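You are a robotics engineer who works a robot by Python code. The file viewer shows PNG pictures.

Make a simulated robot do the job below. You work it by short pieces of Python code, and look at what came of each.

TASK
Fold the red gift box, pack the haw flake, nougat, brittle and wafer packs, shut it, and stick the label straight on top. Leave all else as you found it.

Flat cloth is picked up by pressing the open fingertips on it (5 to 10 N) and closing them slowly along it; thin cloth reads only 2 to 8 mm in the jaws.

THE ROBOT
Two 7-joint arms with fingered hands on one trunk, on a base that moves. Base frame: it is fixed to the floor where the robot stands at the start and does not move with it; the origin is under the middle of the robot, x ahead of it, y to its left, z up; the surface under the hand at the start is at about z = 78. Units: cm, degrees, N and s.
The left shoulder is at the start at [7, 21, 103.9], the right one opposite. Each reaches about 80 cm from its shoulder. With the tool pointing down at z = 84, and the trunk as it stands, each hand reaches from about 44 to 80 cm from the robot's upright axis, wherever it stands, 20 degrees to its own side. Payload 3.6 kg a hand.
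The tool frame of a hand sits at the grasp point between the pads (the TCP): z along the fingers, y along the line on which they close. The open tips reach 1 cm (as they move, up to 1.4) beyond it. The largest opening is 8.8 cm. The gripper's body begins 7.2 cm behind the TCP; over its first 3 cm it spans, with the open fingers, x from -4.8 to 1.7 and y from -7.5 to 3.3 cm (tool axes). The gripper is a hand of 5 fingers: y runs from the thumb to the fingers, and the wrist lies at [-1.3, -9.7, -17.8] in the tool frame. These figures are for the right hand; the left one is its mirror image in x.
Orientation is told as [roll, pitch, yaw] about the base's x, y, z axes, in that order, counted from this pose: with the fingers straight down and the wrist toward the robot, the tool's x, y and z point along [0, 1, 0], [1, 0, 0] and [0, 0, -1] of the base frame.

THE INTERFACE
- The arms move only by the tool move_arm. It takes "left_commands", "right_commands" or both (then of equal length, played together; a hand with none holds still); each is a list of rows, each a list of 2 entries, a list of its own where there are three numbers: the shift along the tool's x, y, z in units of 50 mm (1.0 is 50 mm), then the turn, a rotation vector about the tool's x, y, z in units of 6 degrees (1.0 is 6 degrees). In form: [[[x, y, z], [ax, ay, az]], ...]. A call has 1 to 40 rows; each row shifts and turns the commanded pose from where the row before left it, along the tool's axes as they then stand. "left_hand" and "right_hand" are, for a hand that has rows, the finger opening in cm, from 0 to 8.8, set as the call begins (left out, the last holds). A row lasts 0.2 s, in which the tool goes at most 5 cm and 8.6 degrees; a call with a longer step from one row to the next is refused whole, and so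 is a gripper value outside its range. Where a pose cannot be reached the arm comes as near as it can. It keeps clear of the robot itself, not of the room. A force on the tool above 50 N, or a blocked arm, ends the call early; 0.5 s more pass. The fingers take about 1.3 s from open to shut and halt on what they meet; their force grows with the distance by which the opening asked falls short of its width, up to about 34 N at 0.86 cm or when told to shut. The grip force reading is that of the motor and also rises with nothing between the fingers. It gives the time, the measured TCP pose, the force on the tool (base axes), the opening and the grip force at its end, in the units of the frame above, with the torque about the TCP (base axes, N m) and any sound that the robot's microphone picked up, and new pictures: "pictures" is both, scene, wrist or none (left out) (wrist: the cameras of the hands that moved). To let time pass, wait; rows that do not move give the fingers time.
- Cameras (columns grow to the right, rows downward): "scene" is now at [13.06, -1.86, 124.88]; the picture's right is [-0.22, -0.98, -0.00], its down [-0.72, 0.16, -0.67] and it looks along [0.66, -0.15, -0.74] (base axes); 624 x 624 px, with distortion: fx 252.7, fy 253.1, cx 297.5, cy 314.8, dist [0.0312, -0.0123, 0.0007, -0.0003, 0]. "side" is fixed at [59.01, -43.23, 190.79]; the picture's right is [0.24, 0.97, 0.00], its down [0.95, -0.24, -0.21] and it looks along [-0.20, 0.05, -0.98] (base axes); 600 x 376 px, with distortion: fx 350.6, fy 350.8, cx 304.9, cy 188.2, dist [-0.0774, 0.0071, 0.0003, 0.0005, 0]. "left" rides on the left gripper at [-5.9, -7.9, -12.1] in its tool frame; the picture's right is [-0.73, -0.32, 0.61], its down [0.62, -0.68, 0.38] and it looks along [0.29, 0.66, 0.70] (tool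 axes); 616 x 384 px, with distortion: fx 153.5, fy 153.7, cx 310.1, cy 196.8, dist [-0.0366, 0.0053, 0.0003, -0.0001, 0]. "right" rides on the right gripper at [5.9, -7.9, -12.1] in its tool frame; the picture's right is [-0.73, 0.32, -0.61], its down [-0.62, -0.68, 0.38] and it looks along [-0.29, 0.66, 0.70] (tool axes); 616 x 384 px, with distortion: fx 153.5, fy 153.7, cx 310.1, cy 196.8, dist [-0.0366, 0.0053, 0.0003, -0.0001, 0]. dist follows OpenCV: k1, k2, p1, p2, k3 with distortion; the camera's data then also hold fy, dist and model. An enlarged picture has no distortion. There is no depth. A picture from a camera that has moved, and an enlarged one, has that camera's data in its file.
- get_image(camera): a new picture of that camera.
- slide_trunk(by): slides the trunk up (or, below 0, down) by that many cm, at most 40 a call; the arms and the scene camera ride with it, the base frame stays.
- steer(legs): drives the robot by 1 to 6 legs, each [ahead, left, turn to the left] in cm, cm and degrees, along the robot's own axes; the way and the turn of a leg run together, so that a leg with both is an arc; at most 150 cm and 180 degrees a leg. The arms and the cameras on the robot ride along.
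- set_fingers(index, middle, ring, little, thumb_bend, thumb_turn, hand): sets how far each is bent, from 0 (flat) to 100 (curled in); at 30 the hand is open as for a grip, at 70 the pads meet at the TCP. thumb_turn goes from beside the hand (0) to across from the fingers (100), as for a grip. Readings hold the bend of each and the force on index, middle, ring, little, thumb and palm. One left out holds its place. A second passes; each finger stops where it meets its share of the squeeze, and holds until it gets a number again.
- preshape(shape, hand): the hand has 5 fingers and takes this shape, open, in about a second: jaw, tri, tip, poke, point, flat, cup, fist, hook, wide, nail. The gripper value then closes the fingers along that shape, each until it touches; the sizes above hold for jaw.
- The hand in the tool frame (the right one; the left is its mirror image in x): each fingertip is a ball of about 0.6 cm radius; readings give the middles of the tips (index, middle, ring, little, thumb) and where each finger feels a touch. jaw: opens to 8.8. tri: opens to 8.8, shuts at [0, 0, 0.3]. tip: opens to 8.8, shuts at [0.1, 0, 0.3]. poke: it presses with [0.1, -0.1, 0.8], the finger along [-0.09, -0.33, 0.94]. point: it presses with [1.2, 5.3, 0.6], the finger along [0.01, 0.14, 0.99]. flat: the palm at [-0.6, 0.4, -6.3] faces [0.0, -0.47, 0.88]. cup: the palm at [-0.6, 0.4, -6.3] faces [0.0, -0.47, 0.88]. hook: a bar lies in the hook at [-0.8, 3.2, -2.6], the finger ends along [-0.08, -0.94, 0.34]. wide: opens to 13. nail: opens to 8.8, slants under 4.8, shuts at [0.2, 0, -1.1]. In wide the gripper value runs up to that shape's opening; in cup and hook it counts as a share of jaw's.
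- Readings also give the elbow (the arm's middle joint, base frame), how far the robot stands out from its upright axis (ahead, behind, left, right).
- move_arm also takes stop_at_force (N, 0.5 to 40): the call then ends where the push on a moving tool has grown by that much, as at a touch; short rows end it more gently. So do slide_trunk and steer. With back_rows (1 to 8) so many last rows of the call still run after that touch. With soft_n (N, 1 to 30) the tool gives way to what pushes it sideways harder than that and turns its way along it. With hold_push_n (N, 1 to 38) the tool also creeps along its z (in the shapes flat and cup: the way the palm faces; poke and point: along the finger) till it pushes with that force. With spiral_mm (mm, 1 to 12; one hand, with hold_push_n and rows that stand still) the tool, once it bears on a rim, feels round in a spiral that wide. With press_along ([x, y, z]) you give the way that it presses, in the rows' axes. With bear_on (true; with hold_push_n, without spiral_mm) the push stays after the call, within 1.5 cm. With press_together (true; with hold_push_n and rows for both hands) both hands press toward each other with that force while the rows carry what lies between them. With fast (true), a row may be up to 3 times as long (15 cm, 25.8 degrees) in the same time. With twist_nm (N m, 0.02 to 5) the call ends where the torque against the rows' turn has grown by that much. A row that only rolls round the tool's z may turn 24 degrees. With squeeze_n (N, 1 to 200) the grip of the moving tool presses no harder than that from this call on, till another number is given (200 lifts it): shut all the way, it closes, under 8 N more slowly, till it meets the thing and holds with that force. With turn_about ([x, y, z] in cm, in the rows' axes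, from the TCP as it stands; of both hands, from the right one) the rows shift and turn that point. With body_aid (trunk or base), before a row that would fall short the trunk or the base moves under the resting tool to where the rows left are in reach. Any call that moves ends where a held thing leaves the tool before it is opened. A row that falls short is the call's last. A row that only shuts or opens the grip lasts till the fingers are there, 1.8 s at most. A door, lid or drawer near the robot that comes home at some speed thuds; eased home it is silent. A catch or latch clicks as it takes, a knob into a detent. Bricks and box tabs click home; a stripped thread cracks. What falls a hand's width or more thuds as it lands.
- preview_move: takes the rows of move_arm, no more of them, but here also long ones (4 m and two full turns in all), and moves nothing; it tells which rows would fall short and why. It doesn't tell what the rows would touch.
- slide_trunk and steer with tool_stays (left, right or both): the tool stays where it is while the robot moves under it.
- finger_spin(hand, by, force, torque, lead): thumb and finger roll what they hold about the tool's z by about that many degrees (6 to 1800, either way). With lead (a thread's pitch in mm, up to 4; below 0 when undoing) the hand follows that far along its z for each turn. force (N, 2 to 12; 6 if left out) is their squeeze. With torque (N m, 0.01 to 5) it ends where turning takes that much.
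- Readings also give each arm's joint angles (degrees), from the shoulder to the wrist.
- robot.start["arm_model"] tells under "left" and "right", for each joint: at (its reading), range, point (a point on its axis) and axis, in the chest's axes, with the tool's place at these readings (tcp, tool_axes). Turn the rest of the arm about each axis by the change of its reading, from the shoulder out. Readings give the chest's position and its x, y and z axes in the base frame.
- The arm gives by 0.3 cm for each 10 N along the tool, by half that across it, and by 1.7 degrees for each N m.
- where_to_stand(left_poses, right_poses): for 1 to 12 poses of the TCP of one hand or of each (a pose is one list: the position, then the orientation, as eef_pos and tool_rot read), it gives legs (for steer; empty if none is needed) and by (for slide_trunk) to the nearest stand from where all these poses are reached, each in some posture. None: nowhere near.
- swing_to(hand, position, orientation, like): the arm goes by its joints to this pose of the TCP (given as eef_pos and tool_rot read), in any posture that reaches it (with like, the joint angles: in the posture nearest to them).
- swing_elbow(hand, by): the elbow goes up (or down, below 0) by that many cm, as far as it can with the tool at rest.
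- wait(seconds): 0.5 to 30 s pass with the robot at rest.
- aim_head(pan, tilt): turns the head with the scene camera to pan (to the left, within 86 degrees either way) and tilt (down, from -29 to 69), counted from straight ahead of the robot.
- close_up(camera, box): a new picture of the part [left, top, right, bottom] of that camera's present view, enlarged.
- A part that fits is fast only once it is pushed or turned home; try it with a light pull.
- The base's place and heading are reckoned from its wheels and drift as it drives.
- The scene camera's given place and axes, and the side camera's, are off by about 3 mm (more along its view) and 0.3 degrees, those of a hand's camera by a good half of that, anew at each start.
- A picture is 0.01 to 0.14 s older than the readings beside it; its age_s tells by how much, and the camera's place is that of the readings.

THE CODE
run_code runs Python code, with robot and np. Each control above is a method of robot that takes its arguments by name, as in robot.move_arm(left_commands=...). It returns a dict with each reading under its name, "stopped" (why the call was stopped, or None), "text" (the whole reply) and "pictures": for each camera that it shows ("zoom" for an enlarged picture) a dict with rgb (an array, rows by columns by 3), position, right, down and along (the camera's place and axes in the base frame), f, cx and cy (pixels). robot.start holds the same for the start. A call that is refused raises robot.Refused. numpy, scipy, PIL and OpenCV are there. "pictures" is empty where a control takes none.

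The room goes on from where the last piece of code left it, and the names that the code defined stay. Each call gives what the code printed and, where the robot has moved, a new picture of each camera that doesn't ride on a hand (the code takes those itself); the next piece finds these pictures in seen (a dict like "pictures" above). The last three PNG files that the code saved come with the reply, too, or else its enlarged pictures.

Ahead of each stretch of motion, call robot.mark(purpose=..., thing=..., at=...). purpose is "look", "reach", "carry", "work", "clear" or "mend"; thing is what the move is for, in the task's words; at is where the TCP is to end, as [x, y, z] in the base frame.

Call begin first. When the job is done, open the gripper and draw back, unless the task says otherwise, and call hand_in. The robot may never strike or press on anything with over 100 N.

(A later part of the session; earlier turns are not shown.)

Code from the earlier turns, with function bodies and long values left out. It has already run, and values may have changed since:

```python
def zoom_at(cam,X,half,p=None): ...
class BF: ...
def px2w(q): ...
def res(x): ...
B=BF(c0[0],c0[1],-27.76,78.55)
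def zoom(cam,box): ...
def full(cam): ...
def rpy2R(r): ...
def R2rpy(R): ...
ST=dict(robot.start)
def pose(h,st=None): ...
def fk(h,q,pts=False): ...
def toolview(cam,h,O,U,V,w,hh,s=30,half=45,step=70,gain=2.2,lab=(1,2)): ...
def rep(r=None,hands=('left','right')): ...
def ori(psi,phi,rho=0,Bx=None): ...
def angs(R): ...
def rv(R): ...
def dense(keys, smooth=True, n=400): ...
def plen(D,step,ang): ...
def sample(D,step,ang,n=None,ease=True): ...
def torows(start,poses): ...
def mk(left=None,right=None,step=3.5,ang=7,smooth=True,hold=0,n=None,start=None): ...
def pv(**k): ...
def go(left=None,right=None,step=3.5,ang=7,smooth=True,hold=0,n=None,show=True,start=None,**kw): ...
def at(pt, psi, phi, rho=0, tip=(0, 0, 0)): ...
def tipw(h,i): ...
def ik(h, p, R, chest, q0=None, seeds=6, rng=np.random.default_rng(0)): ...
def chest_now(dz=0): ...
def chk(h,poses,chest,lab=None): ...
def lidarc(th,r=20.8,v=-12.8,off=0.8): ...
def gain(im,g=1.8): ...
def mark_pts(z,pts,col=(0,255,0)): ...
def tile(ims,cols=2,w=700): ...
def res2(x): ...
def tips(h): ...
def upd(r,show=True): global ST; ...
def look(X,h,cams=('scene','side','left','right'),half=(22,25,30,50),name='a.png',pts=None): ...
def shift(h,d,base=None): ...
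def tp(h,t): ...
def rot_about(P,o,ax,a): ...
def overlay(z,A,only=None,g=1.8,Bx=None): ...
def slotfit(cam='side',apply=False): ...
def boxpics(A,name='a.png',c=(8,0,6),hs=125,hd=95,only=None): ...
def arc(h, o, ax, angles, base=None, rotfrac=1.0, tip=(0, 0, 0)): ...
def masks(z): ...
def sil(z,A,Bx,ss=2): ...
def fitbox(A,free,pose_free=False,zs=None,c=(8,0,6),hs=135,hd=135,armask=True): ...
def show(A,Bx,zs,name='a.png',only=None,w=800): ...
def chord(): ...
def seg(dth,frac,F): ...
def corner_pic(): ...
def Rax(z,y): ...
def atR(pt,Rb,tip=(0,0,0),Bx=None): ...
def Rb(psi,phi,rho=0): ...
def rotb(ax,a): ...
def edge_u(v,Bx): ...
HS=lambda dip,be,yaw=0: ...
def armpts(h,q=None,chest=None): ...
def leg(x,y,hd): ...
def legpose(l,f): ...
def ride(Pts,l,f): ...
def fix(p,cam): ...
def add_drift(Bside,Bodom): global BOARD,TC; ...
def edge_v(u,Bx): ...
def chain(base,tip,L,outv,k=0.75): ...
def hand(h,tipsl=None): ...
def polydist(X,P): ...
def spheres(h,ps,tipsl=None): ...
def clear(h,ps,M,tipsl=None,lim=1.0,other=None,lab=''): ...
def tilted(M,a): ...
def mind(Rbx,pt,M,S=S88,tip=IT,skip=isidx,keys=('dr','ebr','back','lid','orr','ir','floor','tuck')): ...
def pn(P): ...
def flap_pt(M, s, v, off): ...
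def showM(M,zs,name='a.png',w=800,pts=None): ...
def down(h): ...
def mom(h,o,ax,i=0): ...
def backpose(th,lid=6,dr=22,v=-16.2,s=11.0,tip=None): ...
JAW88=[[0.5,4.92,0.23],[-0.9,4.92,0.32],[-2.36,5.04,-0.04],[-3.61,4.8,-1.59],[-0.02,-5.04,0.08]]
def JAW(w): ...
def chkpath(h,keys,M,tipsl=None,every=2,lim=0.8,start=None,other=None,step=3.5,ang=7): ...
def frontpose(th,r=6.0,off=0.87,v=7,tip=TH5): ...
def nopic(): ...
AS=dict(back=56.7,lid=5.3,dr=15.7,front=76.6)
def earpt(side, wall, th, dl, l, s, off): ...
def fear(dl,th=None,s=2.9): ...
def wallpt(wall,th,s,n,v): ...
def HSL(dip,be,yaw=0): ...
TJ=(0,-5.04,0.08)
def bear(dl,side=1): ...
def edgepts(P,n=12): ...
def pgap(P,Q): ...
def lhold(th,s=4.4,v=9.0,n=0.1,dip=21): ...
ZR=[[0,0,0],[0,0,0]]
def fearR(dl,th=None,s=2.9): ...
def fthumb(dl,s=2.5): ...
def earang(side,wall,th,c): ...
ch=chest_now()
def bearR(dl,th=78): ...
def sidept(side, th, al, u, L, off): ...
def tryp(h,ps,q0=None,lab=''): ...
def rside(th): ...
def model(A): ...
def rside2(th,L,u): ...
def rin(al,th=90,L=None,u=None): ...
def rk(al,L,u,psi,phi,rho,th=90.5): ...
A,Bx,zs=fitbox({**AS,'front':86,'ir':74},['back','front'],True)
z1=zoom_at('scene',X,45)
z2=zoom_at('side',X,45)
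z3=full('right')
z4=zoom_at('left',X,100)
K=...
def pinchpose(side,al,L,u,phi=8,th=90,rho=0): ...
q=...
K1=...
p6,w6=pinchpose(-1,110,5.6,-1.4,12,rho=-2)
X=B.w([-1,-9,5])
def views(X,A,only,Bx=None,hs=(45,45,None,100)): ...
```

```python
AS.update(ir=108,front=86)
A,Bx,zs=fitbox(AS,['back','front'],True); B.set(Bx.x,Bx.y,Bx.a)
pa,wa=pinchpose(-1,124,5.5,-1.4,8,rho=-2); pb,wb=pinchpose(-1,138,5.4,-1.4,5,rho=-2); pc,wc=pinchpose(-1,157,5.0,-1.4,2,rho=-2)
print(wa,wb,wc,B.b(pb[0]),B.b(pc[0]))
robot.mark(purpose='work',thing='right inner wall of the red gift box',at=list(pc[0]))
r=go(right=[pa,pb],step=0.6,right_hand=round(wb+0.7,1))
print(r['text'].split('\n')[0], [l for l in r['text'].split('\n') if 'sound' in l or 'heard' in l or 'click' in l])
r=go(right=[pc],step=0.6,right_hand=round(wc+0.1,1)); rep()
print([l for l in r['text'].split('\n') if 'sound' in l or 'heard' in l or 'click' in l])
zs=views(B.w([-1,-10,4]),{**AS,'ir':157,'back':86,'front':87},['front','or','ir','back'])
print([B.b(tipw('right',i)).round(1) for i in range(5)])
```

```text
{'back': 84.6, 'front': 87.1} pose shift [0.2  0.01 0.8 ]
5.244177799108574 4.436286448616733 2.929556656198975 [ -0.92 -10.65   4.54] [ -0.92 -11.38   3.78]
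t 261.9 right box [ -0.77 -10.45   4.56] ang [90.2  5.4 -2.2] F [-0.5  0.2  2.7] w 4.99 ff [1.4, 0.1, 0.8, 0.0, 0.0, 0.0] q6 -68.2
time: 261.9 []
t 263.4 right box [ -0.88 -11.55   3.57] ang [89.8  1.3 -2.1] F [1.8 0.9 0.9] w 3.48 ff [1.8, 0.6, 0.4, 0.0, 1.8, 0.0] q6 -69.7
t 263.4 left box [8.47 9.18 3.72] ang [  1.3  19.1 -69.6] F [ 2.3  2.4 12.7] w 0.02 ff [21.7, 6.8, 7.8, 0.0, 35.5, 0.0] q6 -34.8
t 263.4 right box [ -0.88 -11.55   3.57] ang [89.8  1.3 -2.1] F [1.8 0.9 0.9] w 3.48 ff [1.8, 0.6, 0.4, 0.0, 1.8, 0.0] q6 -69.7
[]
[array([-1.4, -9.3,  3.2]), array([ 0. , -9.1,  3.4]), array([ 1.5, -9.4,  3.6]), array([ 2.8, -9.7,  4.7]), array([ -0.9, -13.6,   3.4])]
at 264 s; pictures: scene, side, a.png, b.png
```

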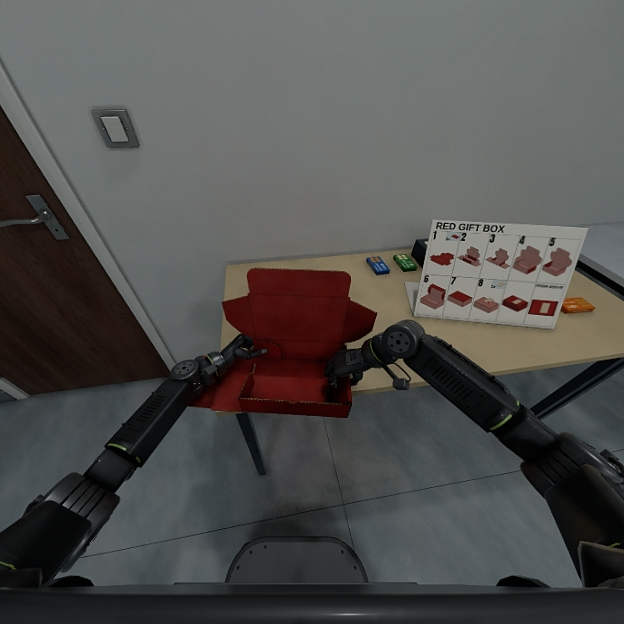

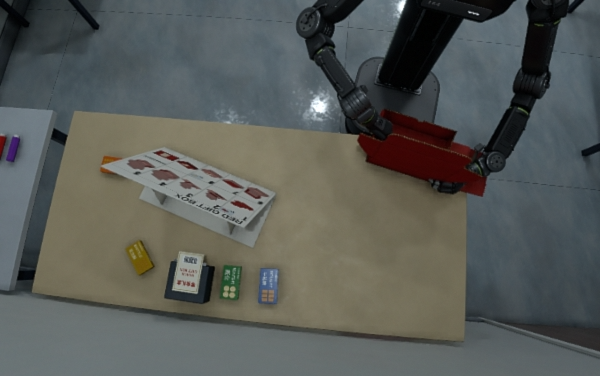

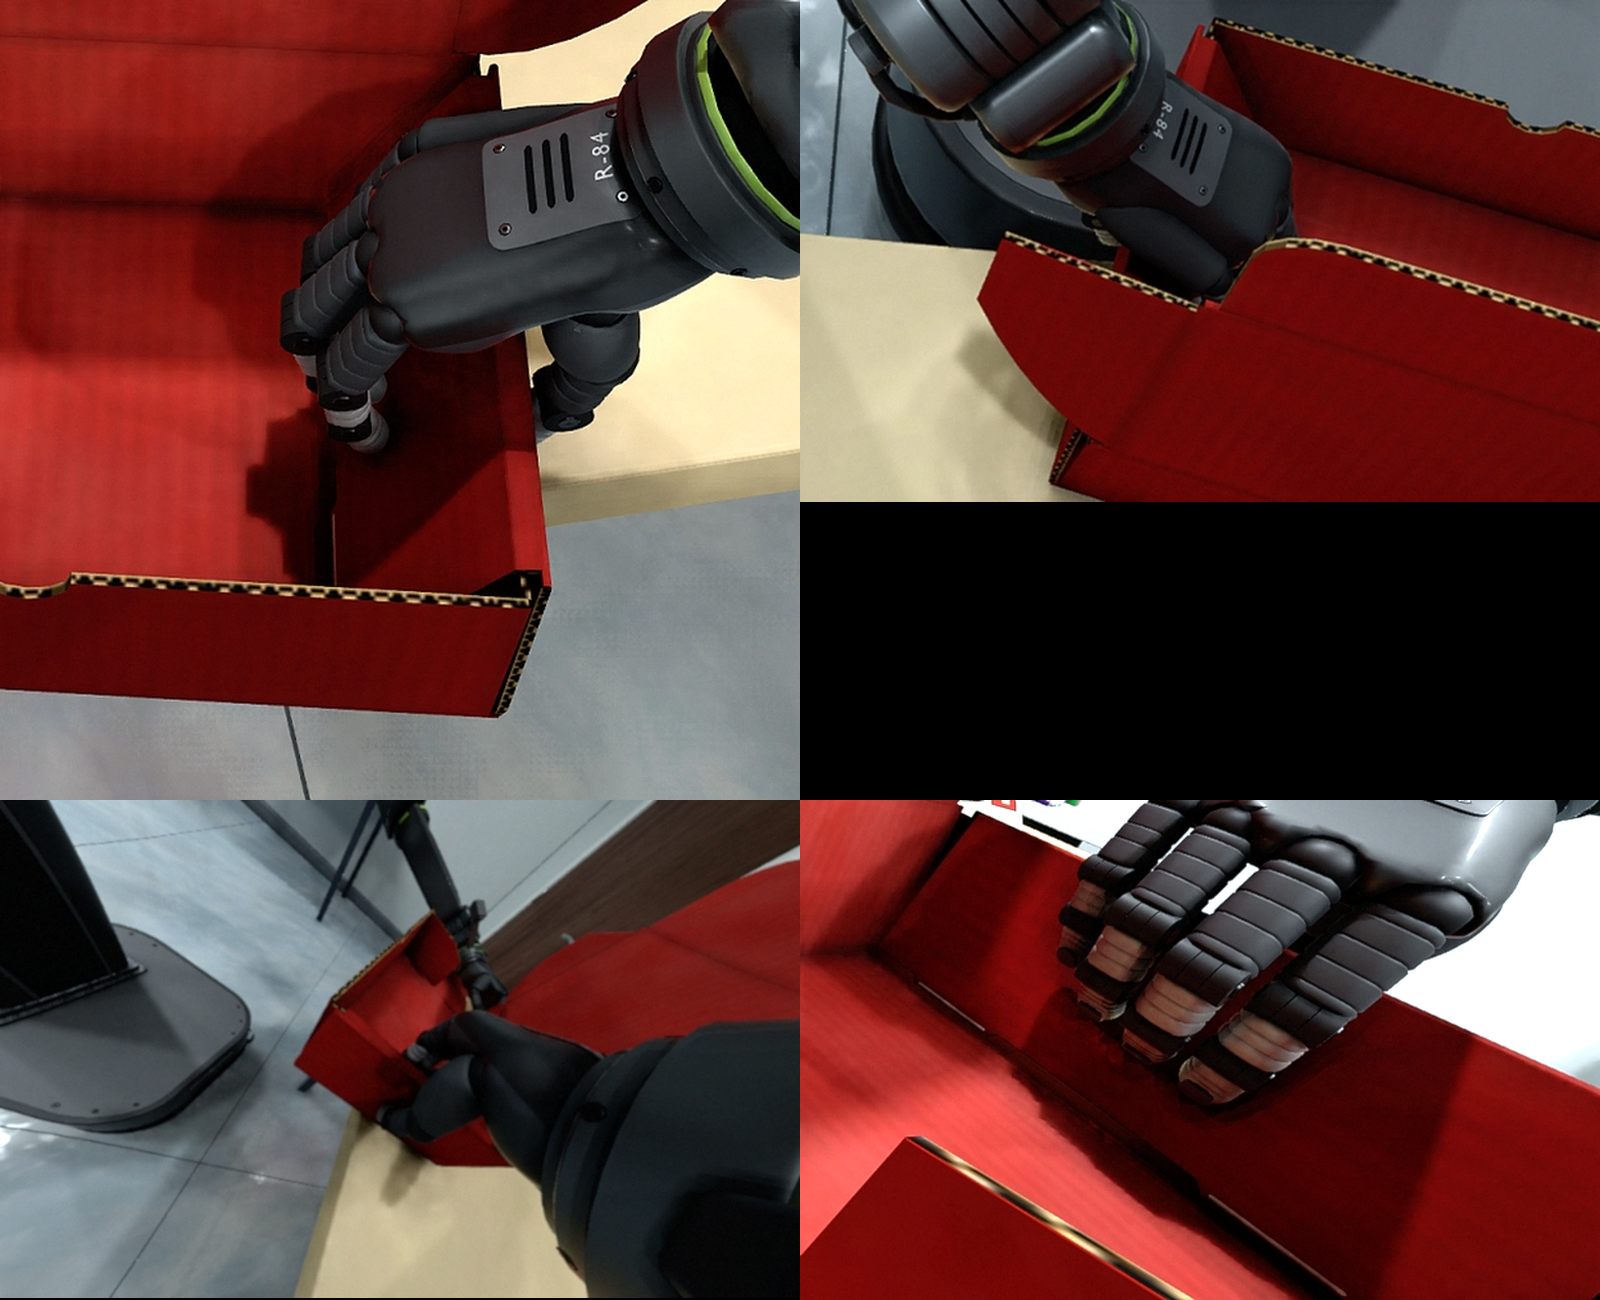

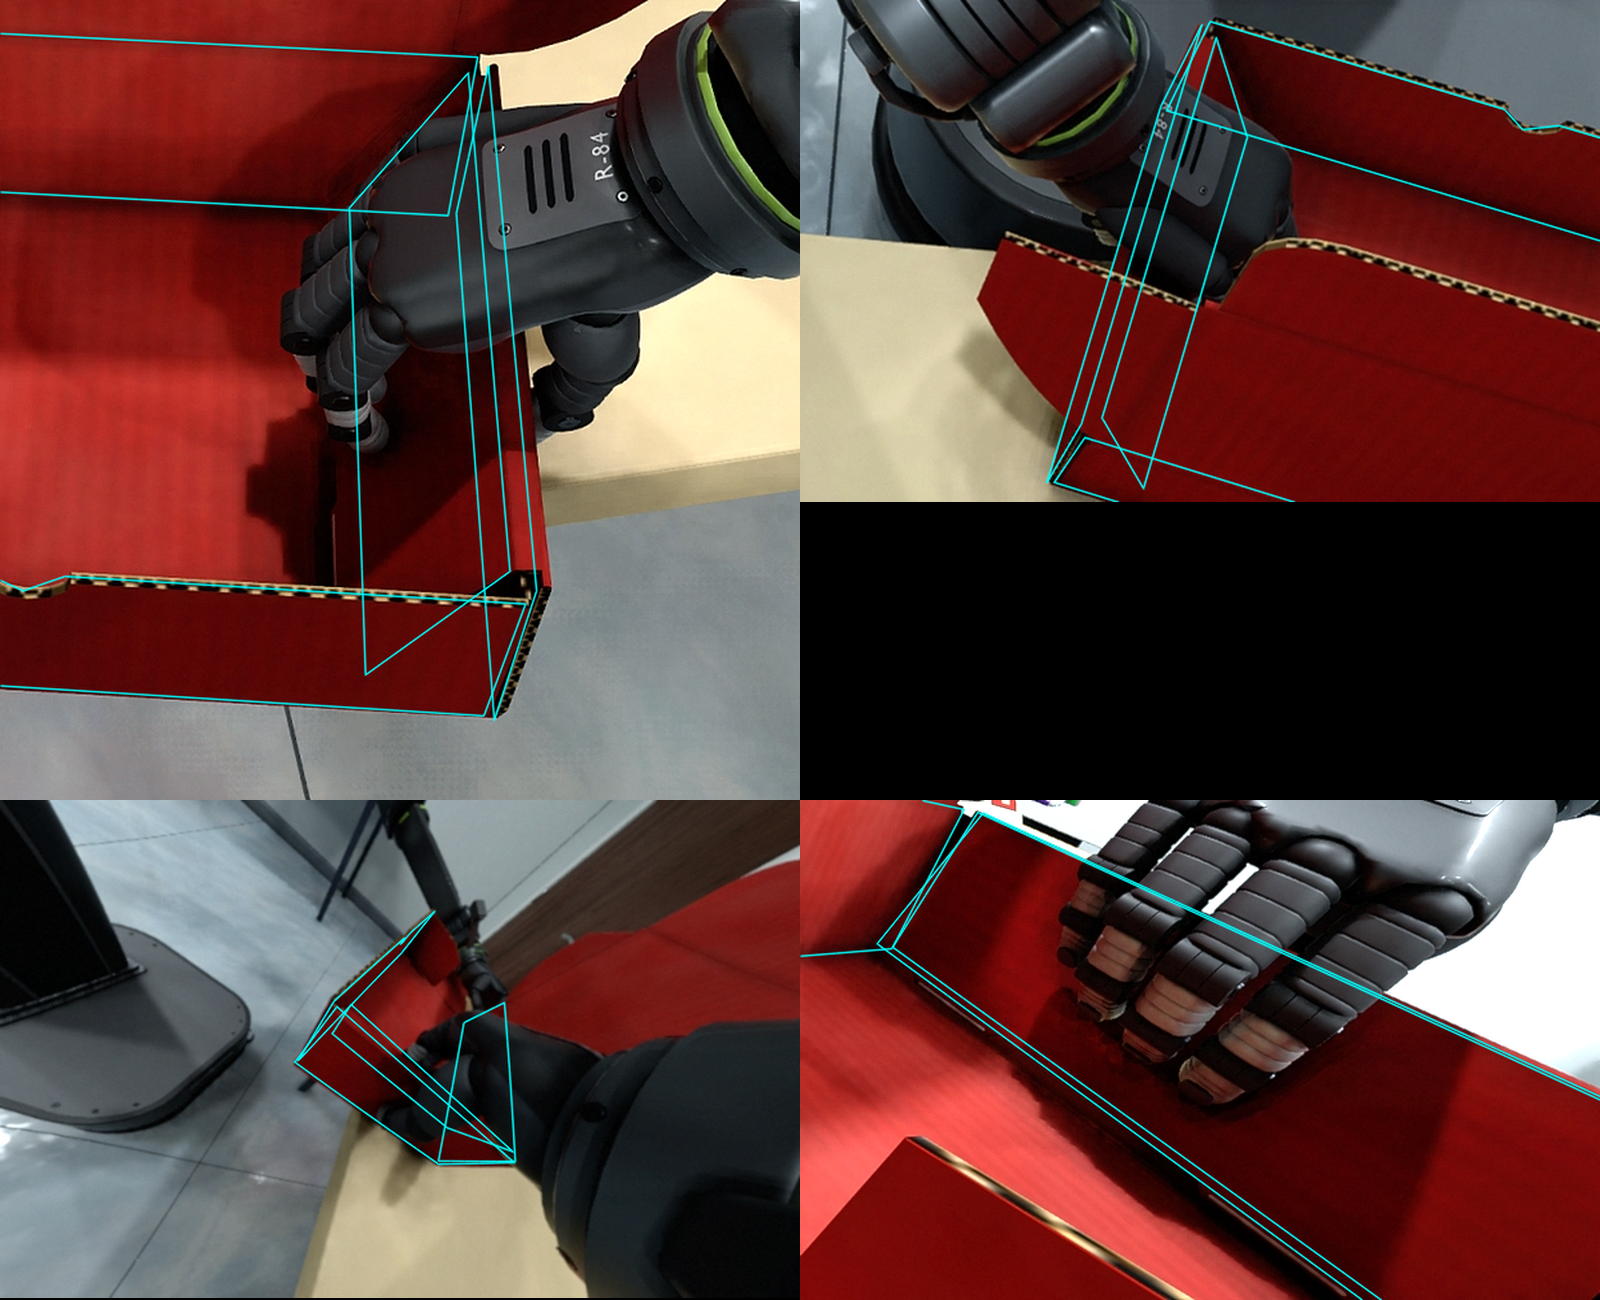

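```python
def snd(r):
    print('sounds:',[l for l in r['text'].split('\n') if any(w in l.lower() for w in('sound','heard','click','thud','microph'))])
pd=at([-0.9,-12.35,3.2],90,0,-2)
robot.mark(purpose='work',thing='right inner wall of the red gift box',at=list(pd[0]))
r=go(right=[pd],n=2,hold=4,right_hand=0); snd(r); rep()
print(ST['right_gripper_force'],ST['right_touch'])
zs=views(B.w([-1,-11,3]),{**AS,'ir':180,'back':87,'front':88},['front','or','ir','back'])
print([B.b(tipw('right',i)).round(1) for i in range(5)])
```

```text
t 266.1 right box [ -1.03 -12.08   3.48] ang [90.1  0.3 -1.7] F [-1.9  1.   5.1] w 1.74 ff [12.5, 6.9, 2.0, 0.0, 20.9, 0.0] q6 -67.8
sounds: []
t 266.1 left box [8.45 9.16 3.72] ang [  1.2  19.  -69.6] F [ 3.4  2.2 13.6] w 0.02 ff [22.7, 6.8, 7.6, 0.0, 35.0, 0.1] q6 -34.9
t 266.1 right box [ -1.03 -12.08   3.48] ang [90.1  0.3 -1.7] F [-1.9  1.   5.1] w 1.74 ff [12.5, 6.9, 2.0, 0.0, 20.9, 0.0] q6 -67.8
29.7 [[0.48, 1.21, 0.34], [-0.99, 1.18, 0.31], [-2.31, 1.03, 0.06], None, [0.08, -0.79, 0.11]]
[array([ -1.5, -10.5,   3.2]), array([  0. , -10.6,   3.3]), array([  1.3, -10.6,   3.6]), array([  2.4, -10.8,   4.5]), array([ -1.1, -13.3,   3.5])]
at 267 s; pictures: scene, side, a.png, b.png
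```

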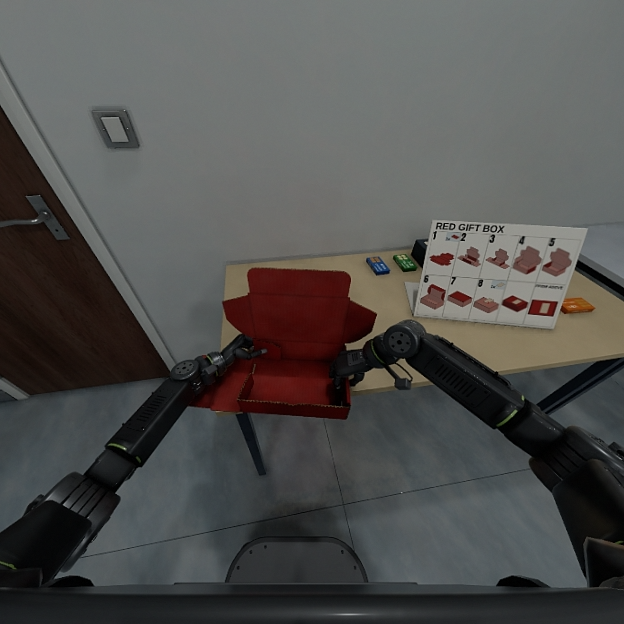

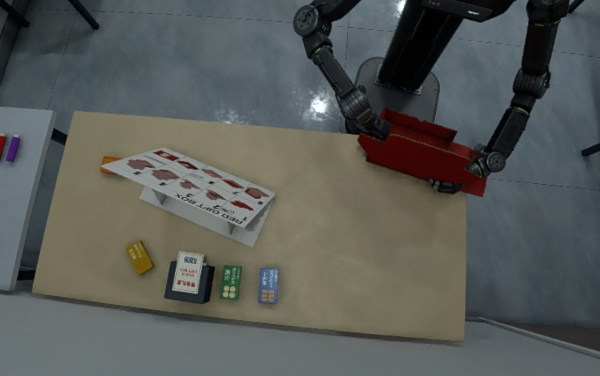

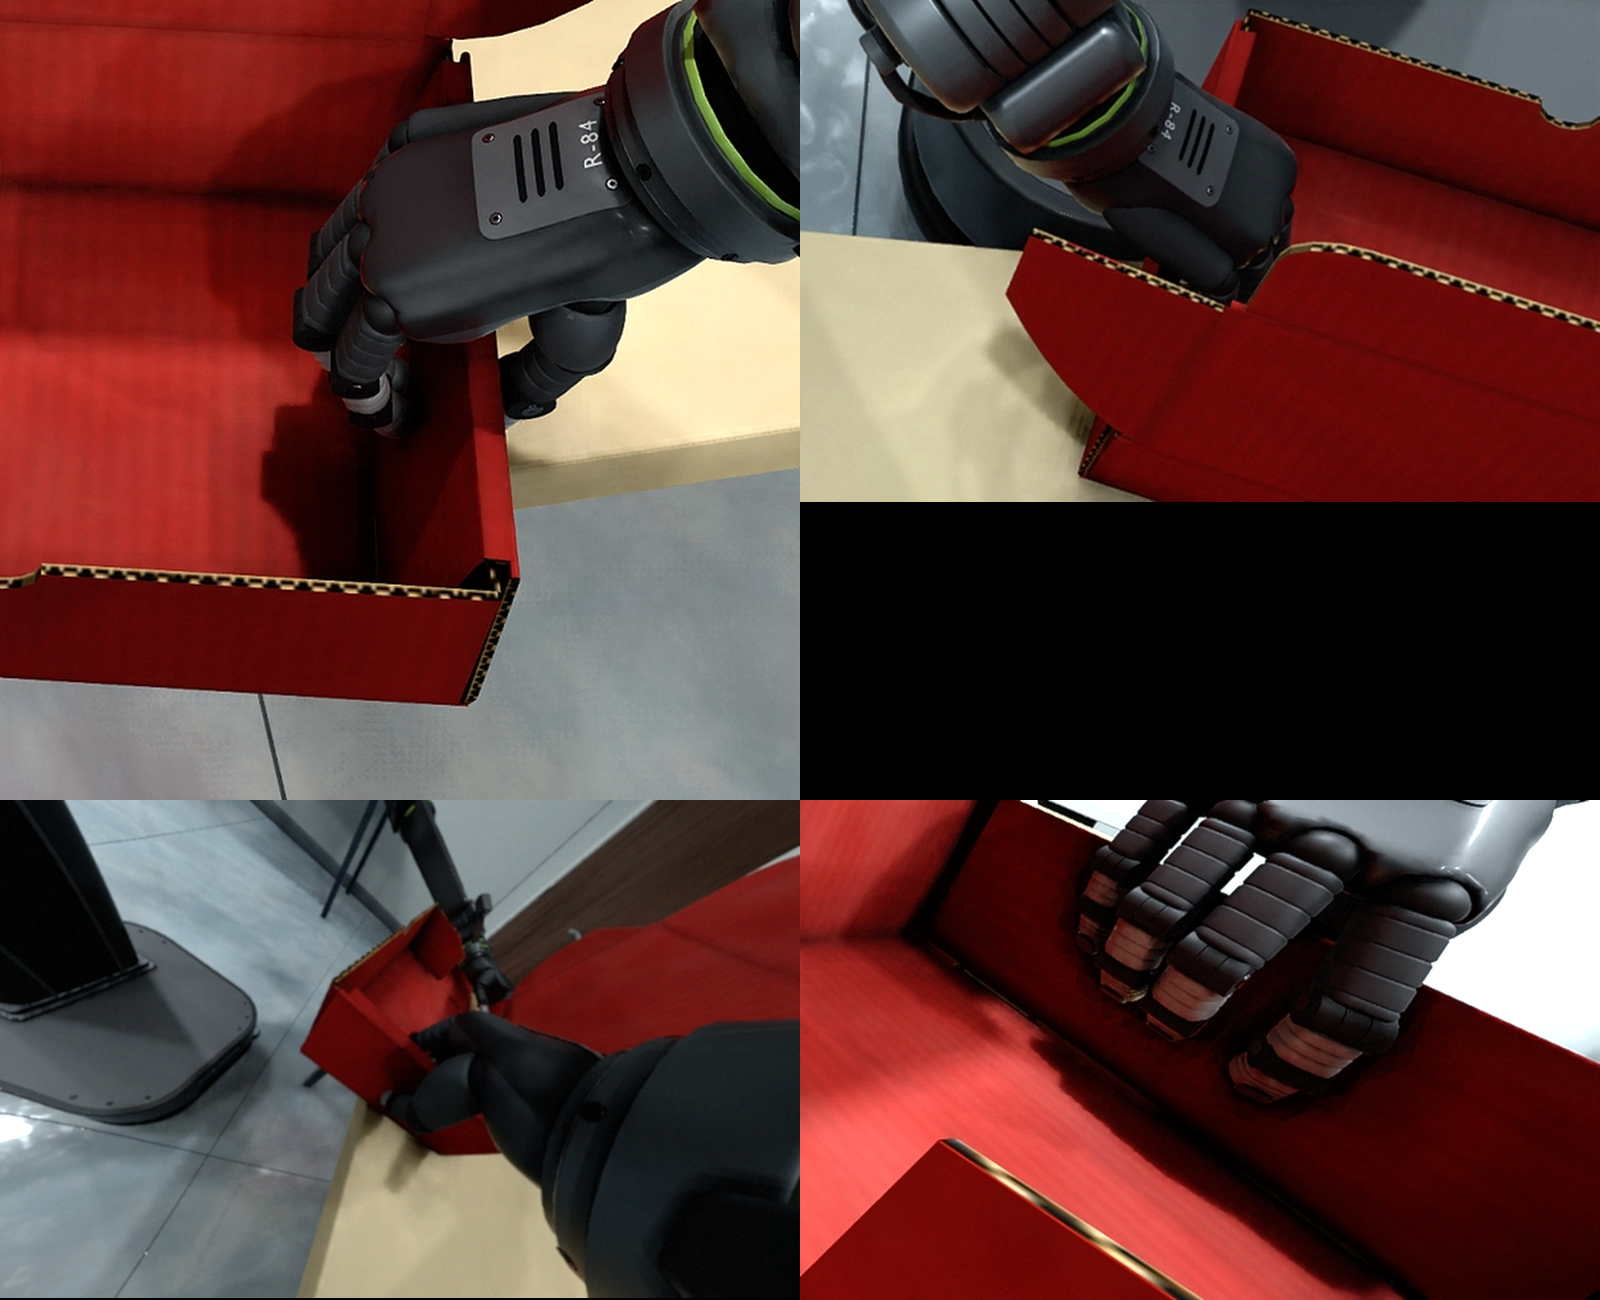

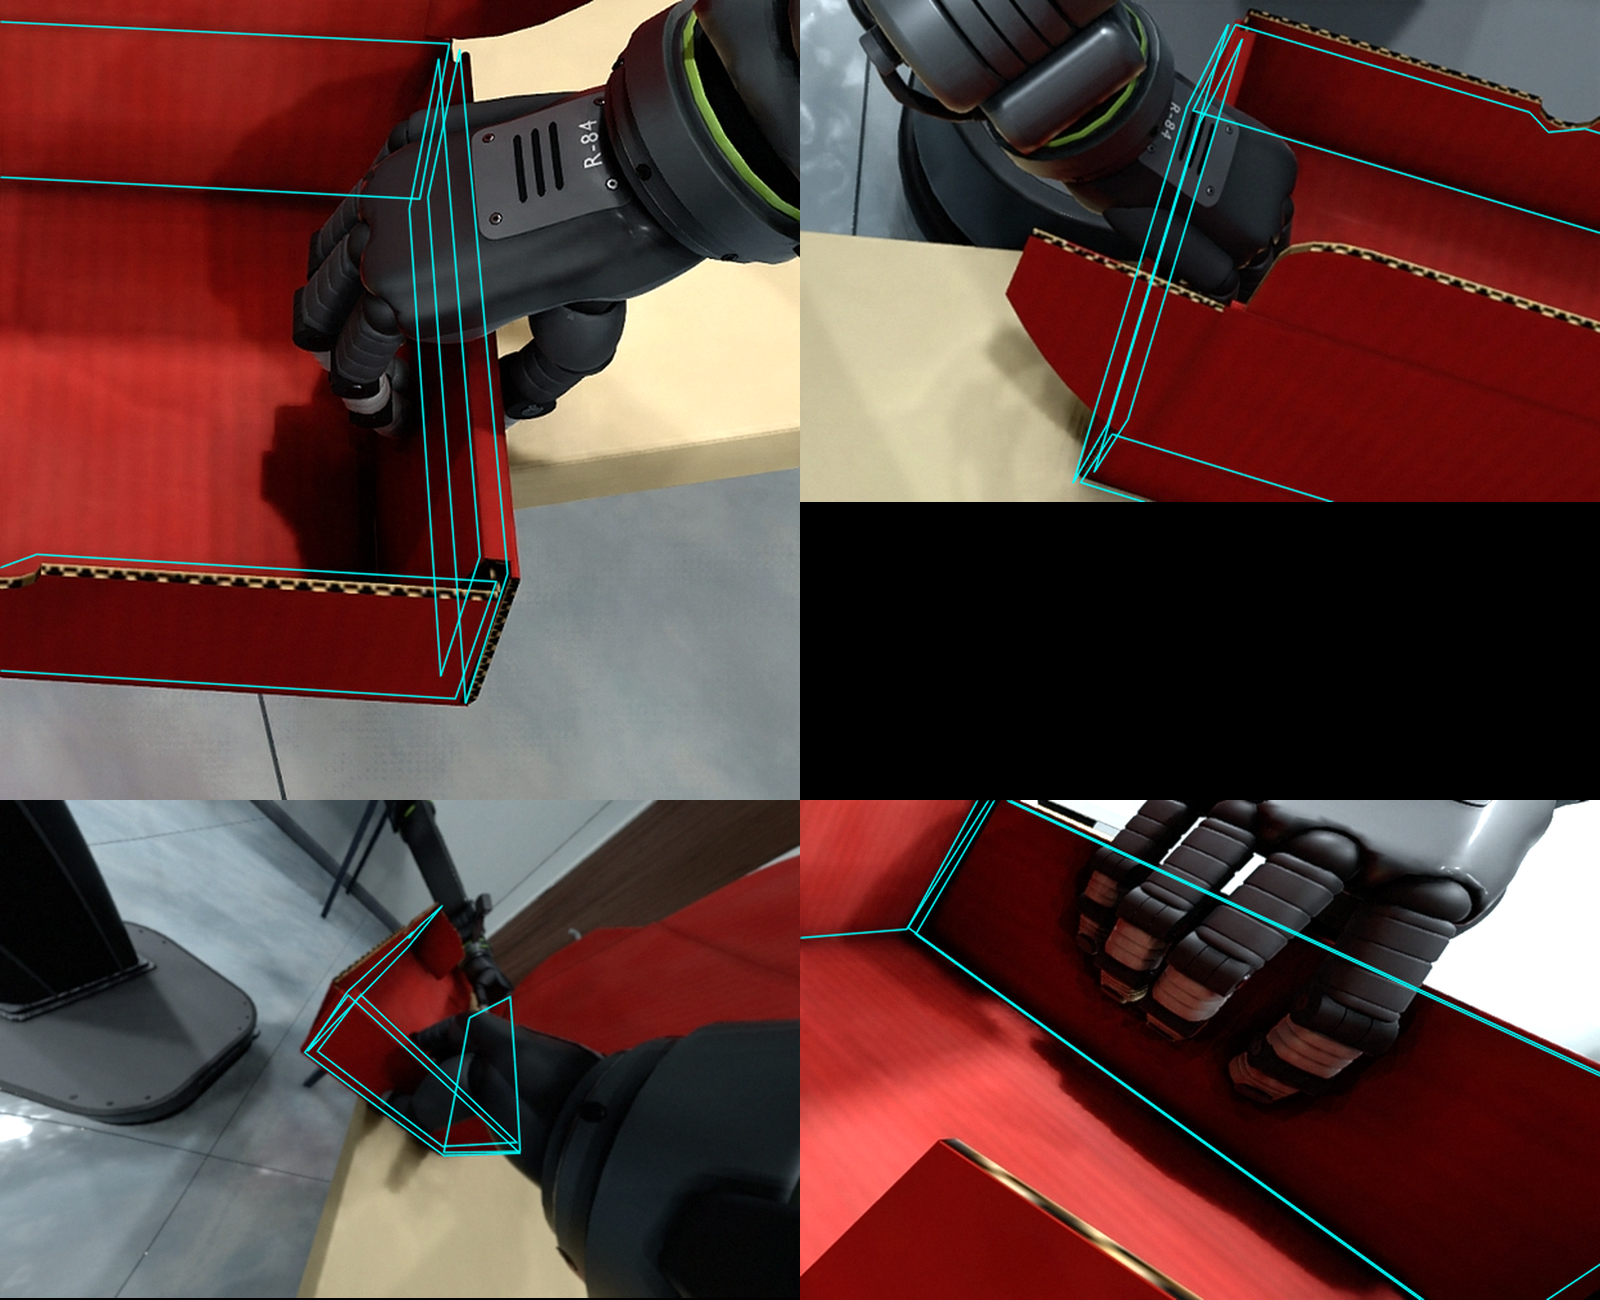

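```python
z1=zoom_at('scene',B.w([-7.8,-12,6.5]),14); z2=zoom_at('left',B.w([-4.3,-11,0.5]),45); z3=zoom_at('left',B.w([4.3,-11,0.5]),35); z4=zoom_at('right',B.w([-7,-12.3,6]),55)
def g2(im,gm=0.55):
    im=np.asarray(im).astype(float); im=im/np.percentile(im,99.5); return (np.clip(im,0,1)**gm*255).astype(np.uint8)
tile([g2(z['rgb']) for z in (z1,z4,z2,z3)],w=800).save('a.png')
r=robot.wait(seconds=0.5); upd(r); snd(r); print(ST['right_gripper_force'])
```

```text
t 267.1 left box [8.47 9.18 3.72] ang [  1.2  19.  -69.4] F [ 3.   4.2 12.3] w 0.02 ff [22.8, 7.1, 8.3, 0.0, 36.1, 0.0] q6 -35.1
t 267.1 right box [ -1.15 -12.35   3.36] ang [90.2 -0.  -1.6] F [-3.5 -4.5  3.2] w 0.94 ff [13.5, 6.2, 2.1, 2.0, 28.7, 0.0] q6 -68.0
sounds: []
34.0
at 267 s; pictures: scene, side, a.png
```

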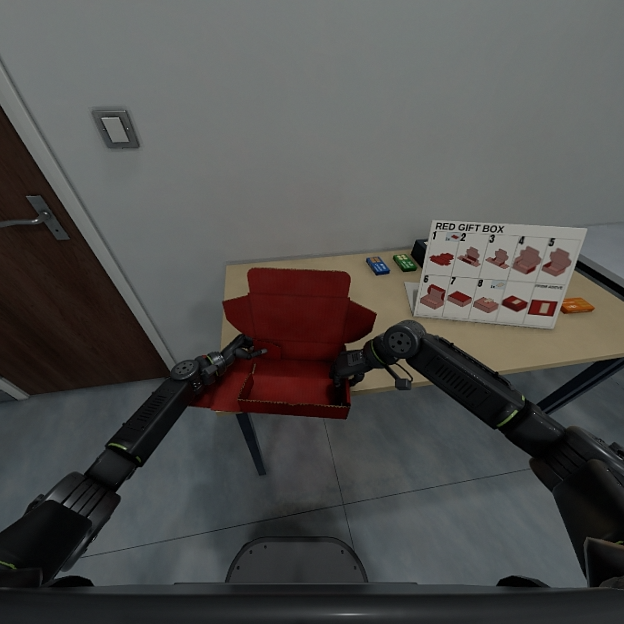

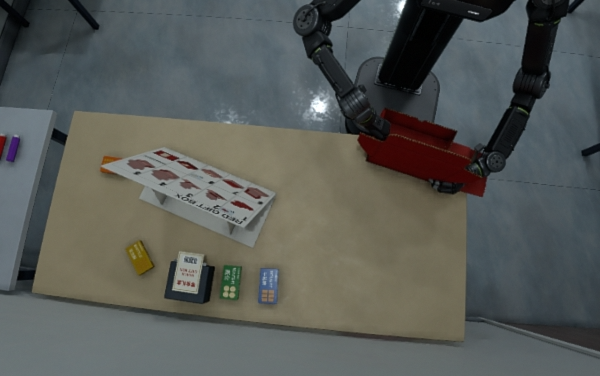

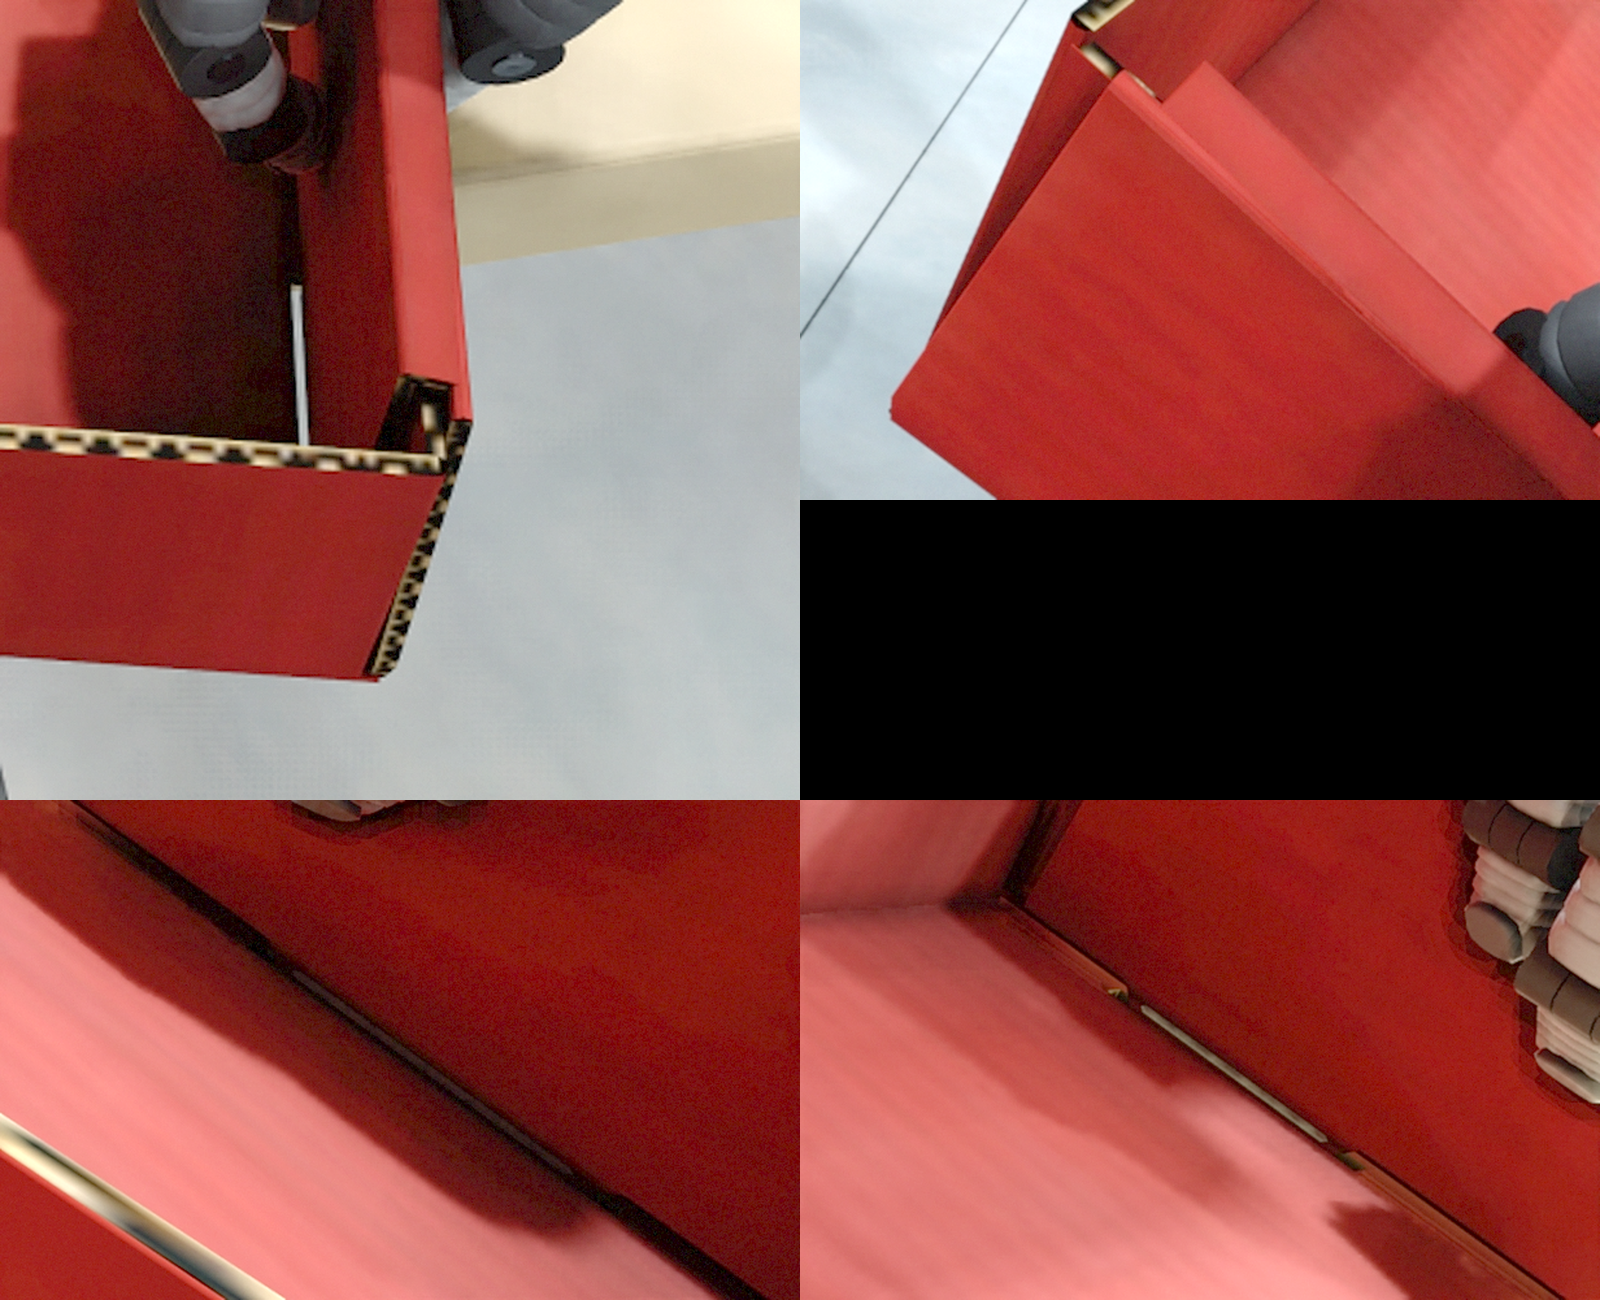

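```python
t=shift('right',[0,-0.1,-1.0])
robot.mark(purpose='work',thing='right inner wall of the red gift box (tabs)',at=list(t[0]))
r=go(right=[t],n=4,hold=2,stop_at_force=20); snd(r); rep()
print([k for k in r if k not in ST and k!='pictures'], r['text'][-300:])
z1=zoom_at('scene',B.w([-7.8,-12,6.5]),14); z2=zoom_at('left',B.w([-4.3,-11,0.5]),45); z3=zoom_at('left',B.w([4.3,-11,0.5]),35); z4=zoom_at('right',B.w([-7,-12.3,6]),55)
tile([g2(z['rgb']) for z in (z1,z4,z2,z3)],w=800).save('a.png')
```

```text
t 268.4 right box [ -1.14 -12.4    3.17] ang [90.2  0.2 -2.1] F [-3.3 -4.7 23.1] w 0.93 ff [16.2, 8.3, 3.4, 1.4, 35.3, 0.0] q6 -67.5
sounds: []
t 268.4 left box [8.46 9.18 3.72] ang [  1.2  19.2 -69.5] F [ 6.   4.  12.1] w 0.02 ff [23.6, 7.6, 8.8, 0.1, 34.9, 0.1] q6 -35.2
t 268.4 right box [ -1.14 -12.4    3.17] ang [90.2  0.2 -2.1] F [-3.3 -4.7 23.1] w 0.93 ff [16.2, 8.3, 3.4, 1.4, 35.3, 0.0] q6 -67.5
[] of: [80.0, -140.0]
trunk travel left (down, up): [-70.3, 23.7]
robot x, y, heading: [-10.64, 21.54, -28.2]
stands out: [60.6, 26.7, 40.0, 47.7]
chest position: [-10.73, 21.76, 116.93]
chest axes: [[0.8815, -0.4722, 0.001], [0.4722, 0.8815, 0.0001], [-0.0009, 0.0003, 1.0]]
head pan, tilt: [0.1, 45.1]
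at 268 s; pictures: scene, side, a.png
```

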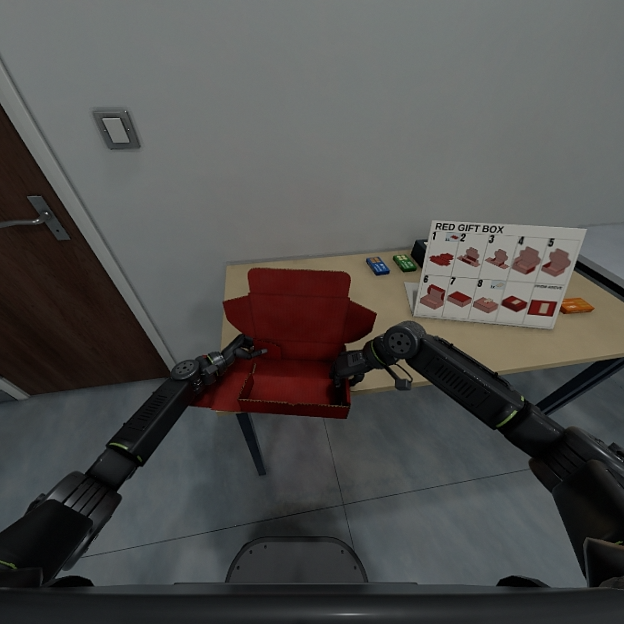

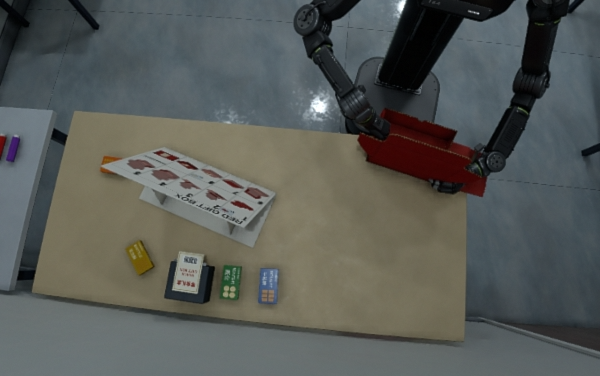

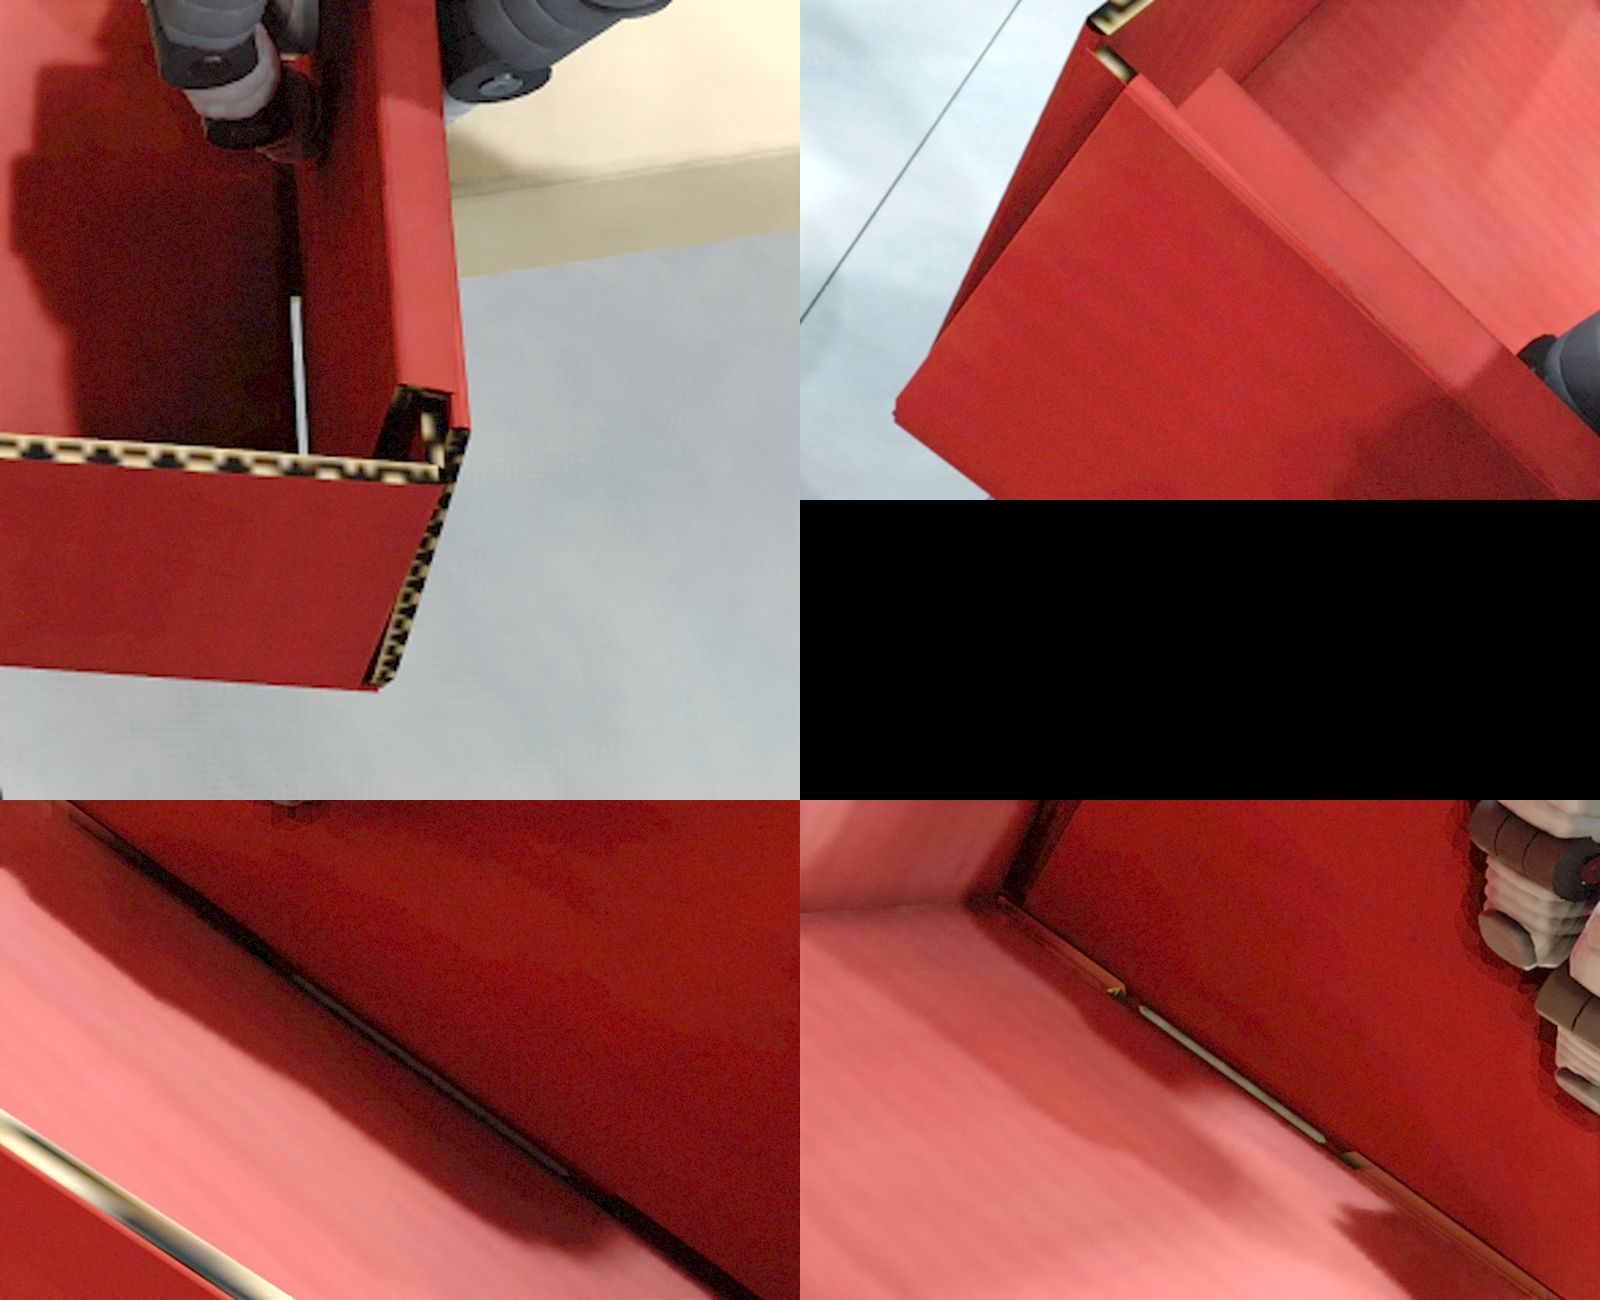

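```python
r=robot.move_arm(right_commands=[ZR]*5,squeeze_n=7,right_hand=0); upd(r); snd(r)
print(ST['right_gripper_force'],ST['right_touch'])
z1=zoom_at('scene',B.w([-7.8,-12,6.5]),14); z2=zoom_at('left',B.w([-4.3,-11,0.5]),45); z3=zoom_at('left',B.w([4.3,-11,0.5]),35); z4=zoom_at('right',B.w([-7,-12.3,6]),55)
tile([g2(z['rgb']) for z in (z1,z4,z2,z3)],w=800).save('a.png')
```

```text
heard click, click
t 270.1 left box [8.46 9.18 3.72] ang [  1.2  19.2 -69.5] F [ 2.4  3.5 11.6] w 0.02 ff [22.1, 7.0, 8.3, 0.1, 36.2, 0.0] q6 -35.0
t 270.1 right box [ -1.09 -12.47   2.48] ang [90.  -0.  -1.7] F [-0.8 -2.7  6.1] w 1.12 ff [2.5, 0.5, 0.5, 0.1, 5.7, 0.1] q6 -67.0
sounds: ['heard: click, click']
7.7 [[0.46, 0.51, 0.3], [-0.89, 0.56, 0.17], [-2.29, 0.48, -0.06], None, [0.07, -0.38, 0.21]]
at 270 s; pictures: scene, side, a.png
```

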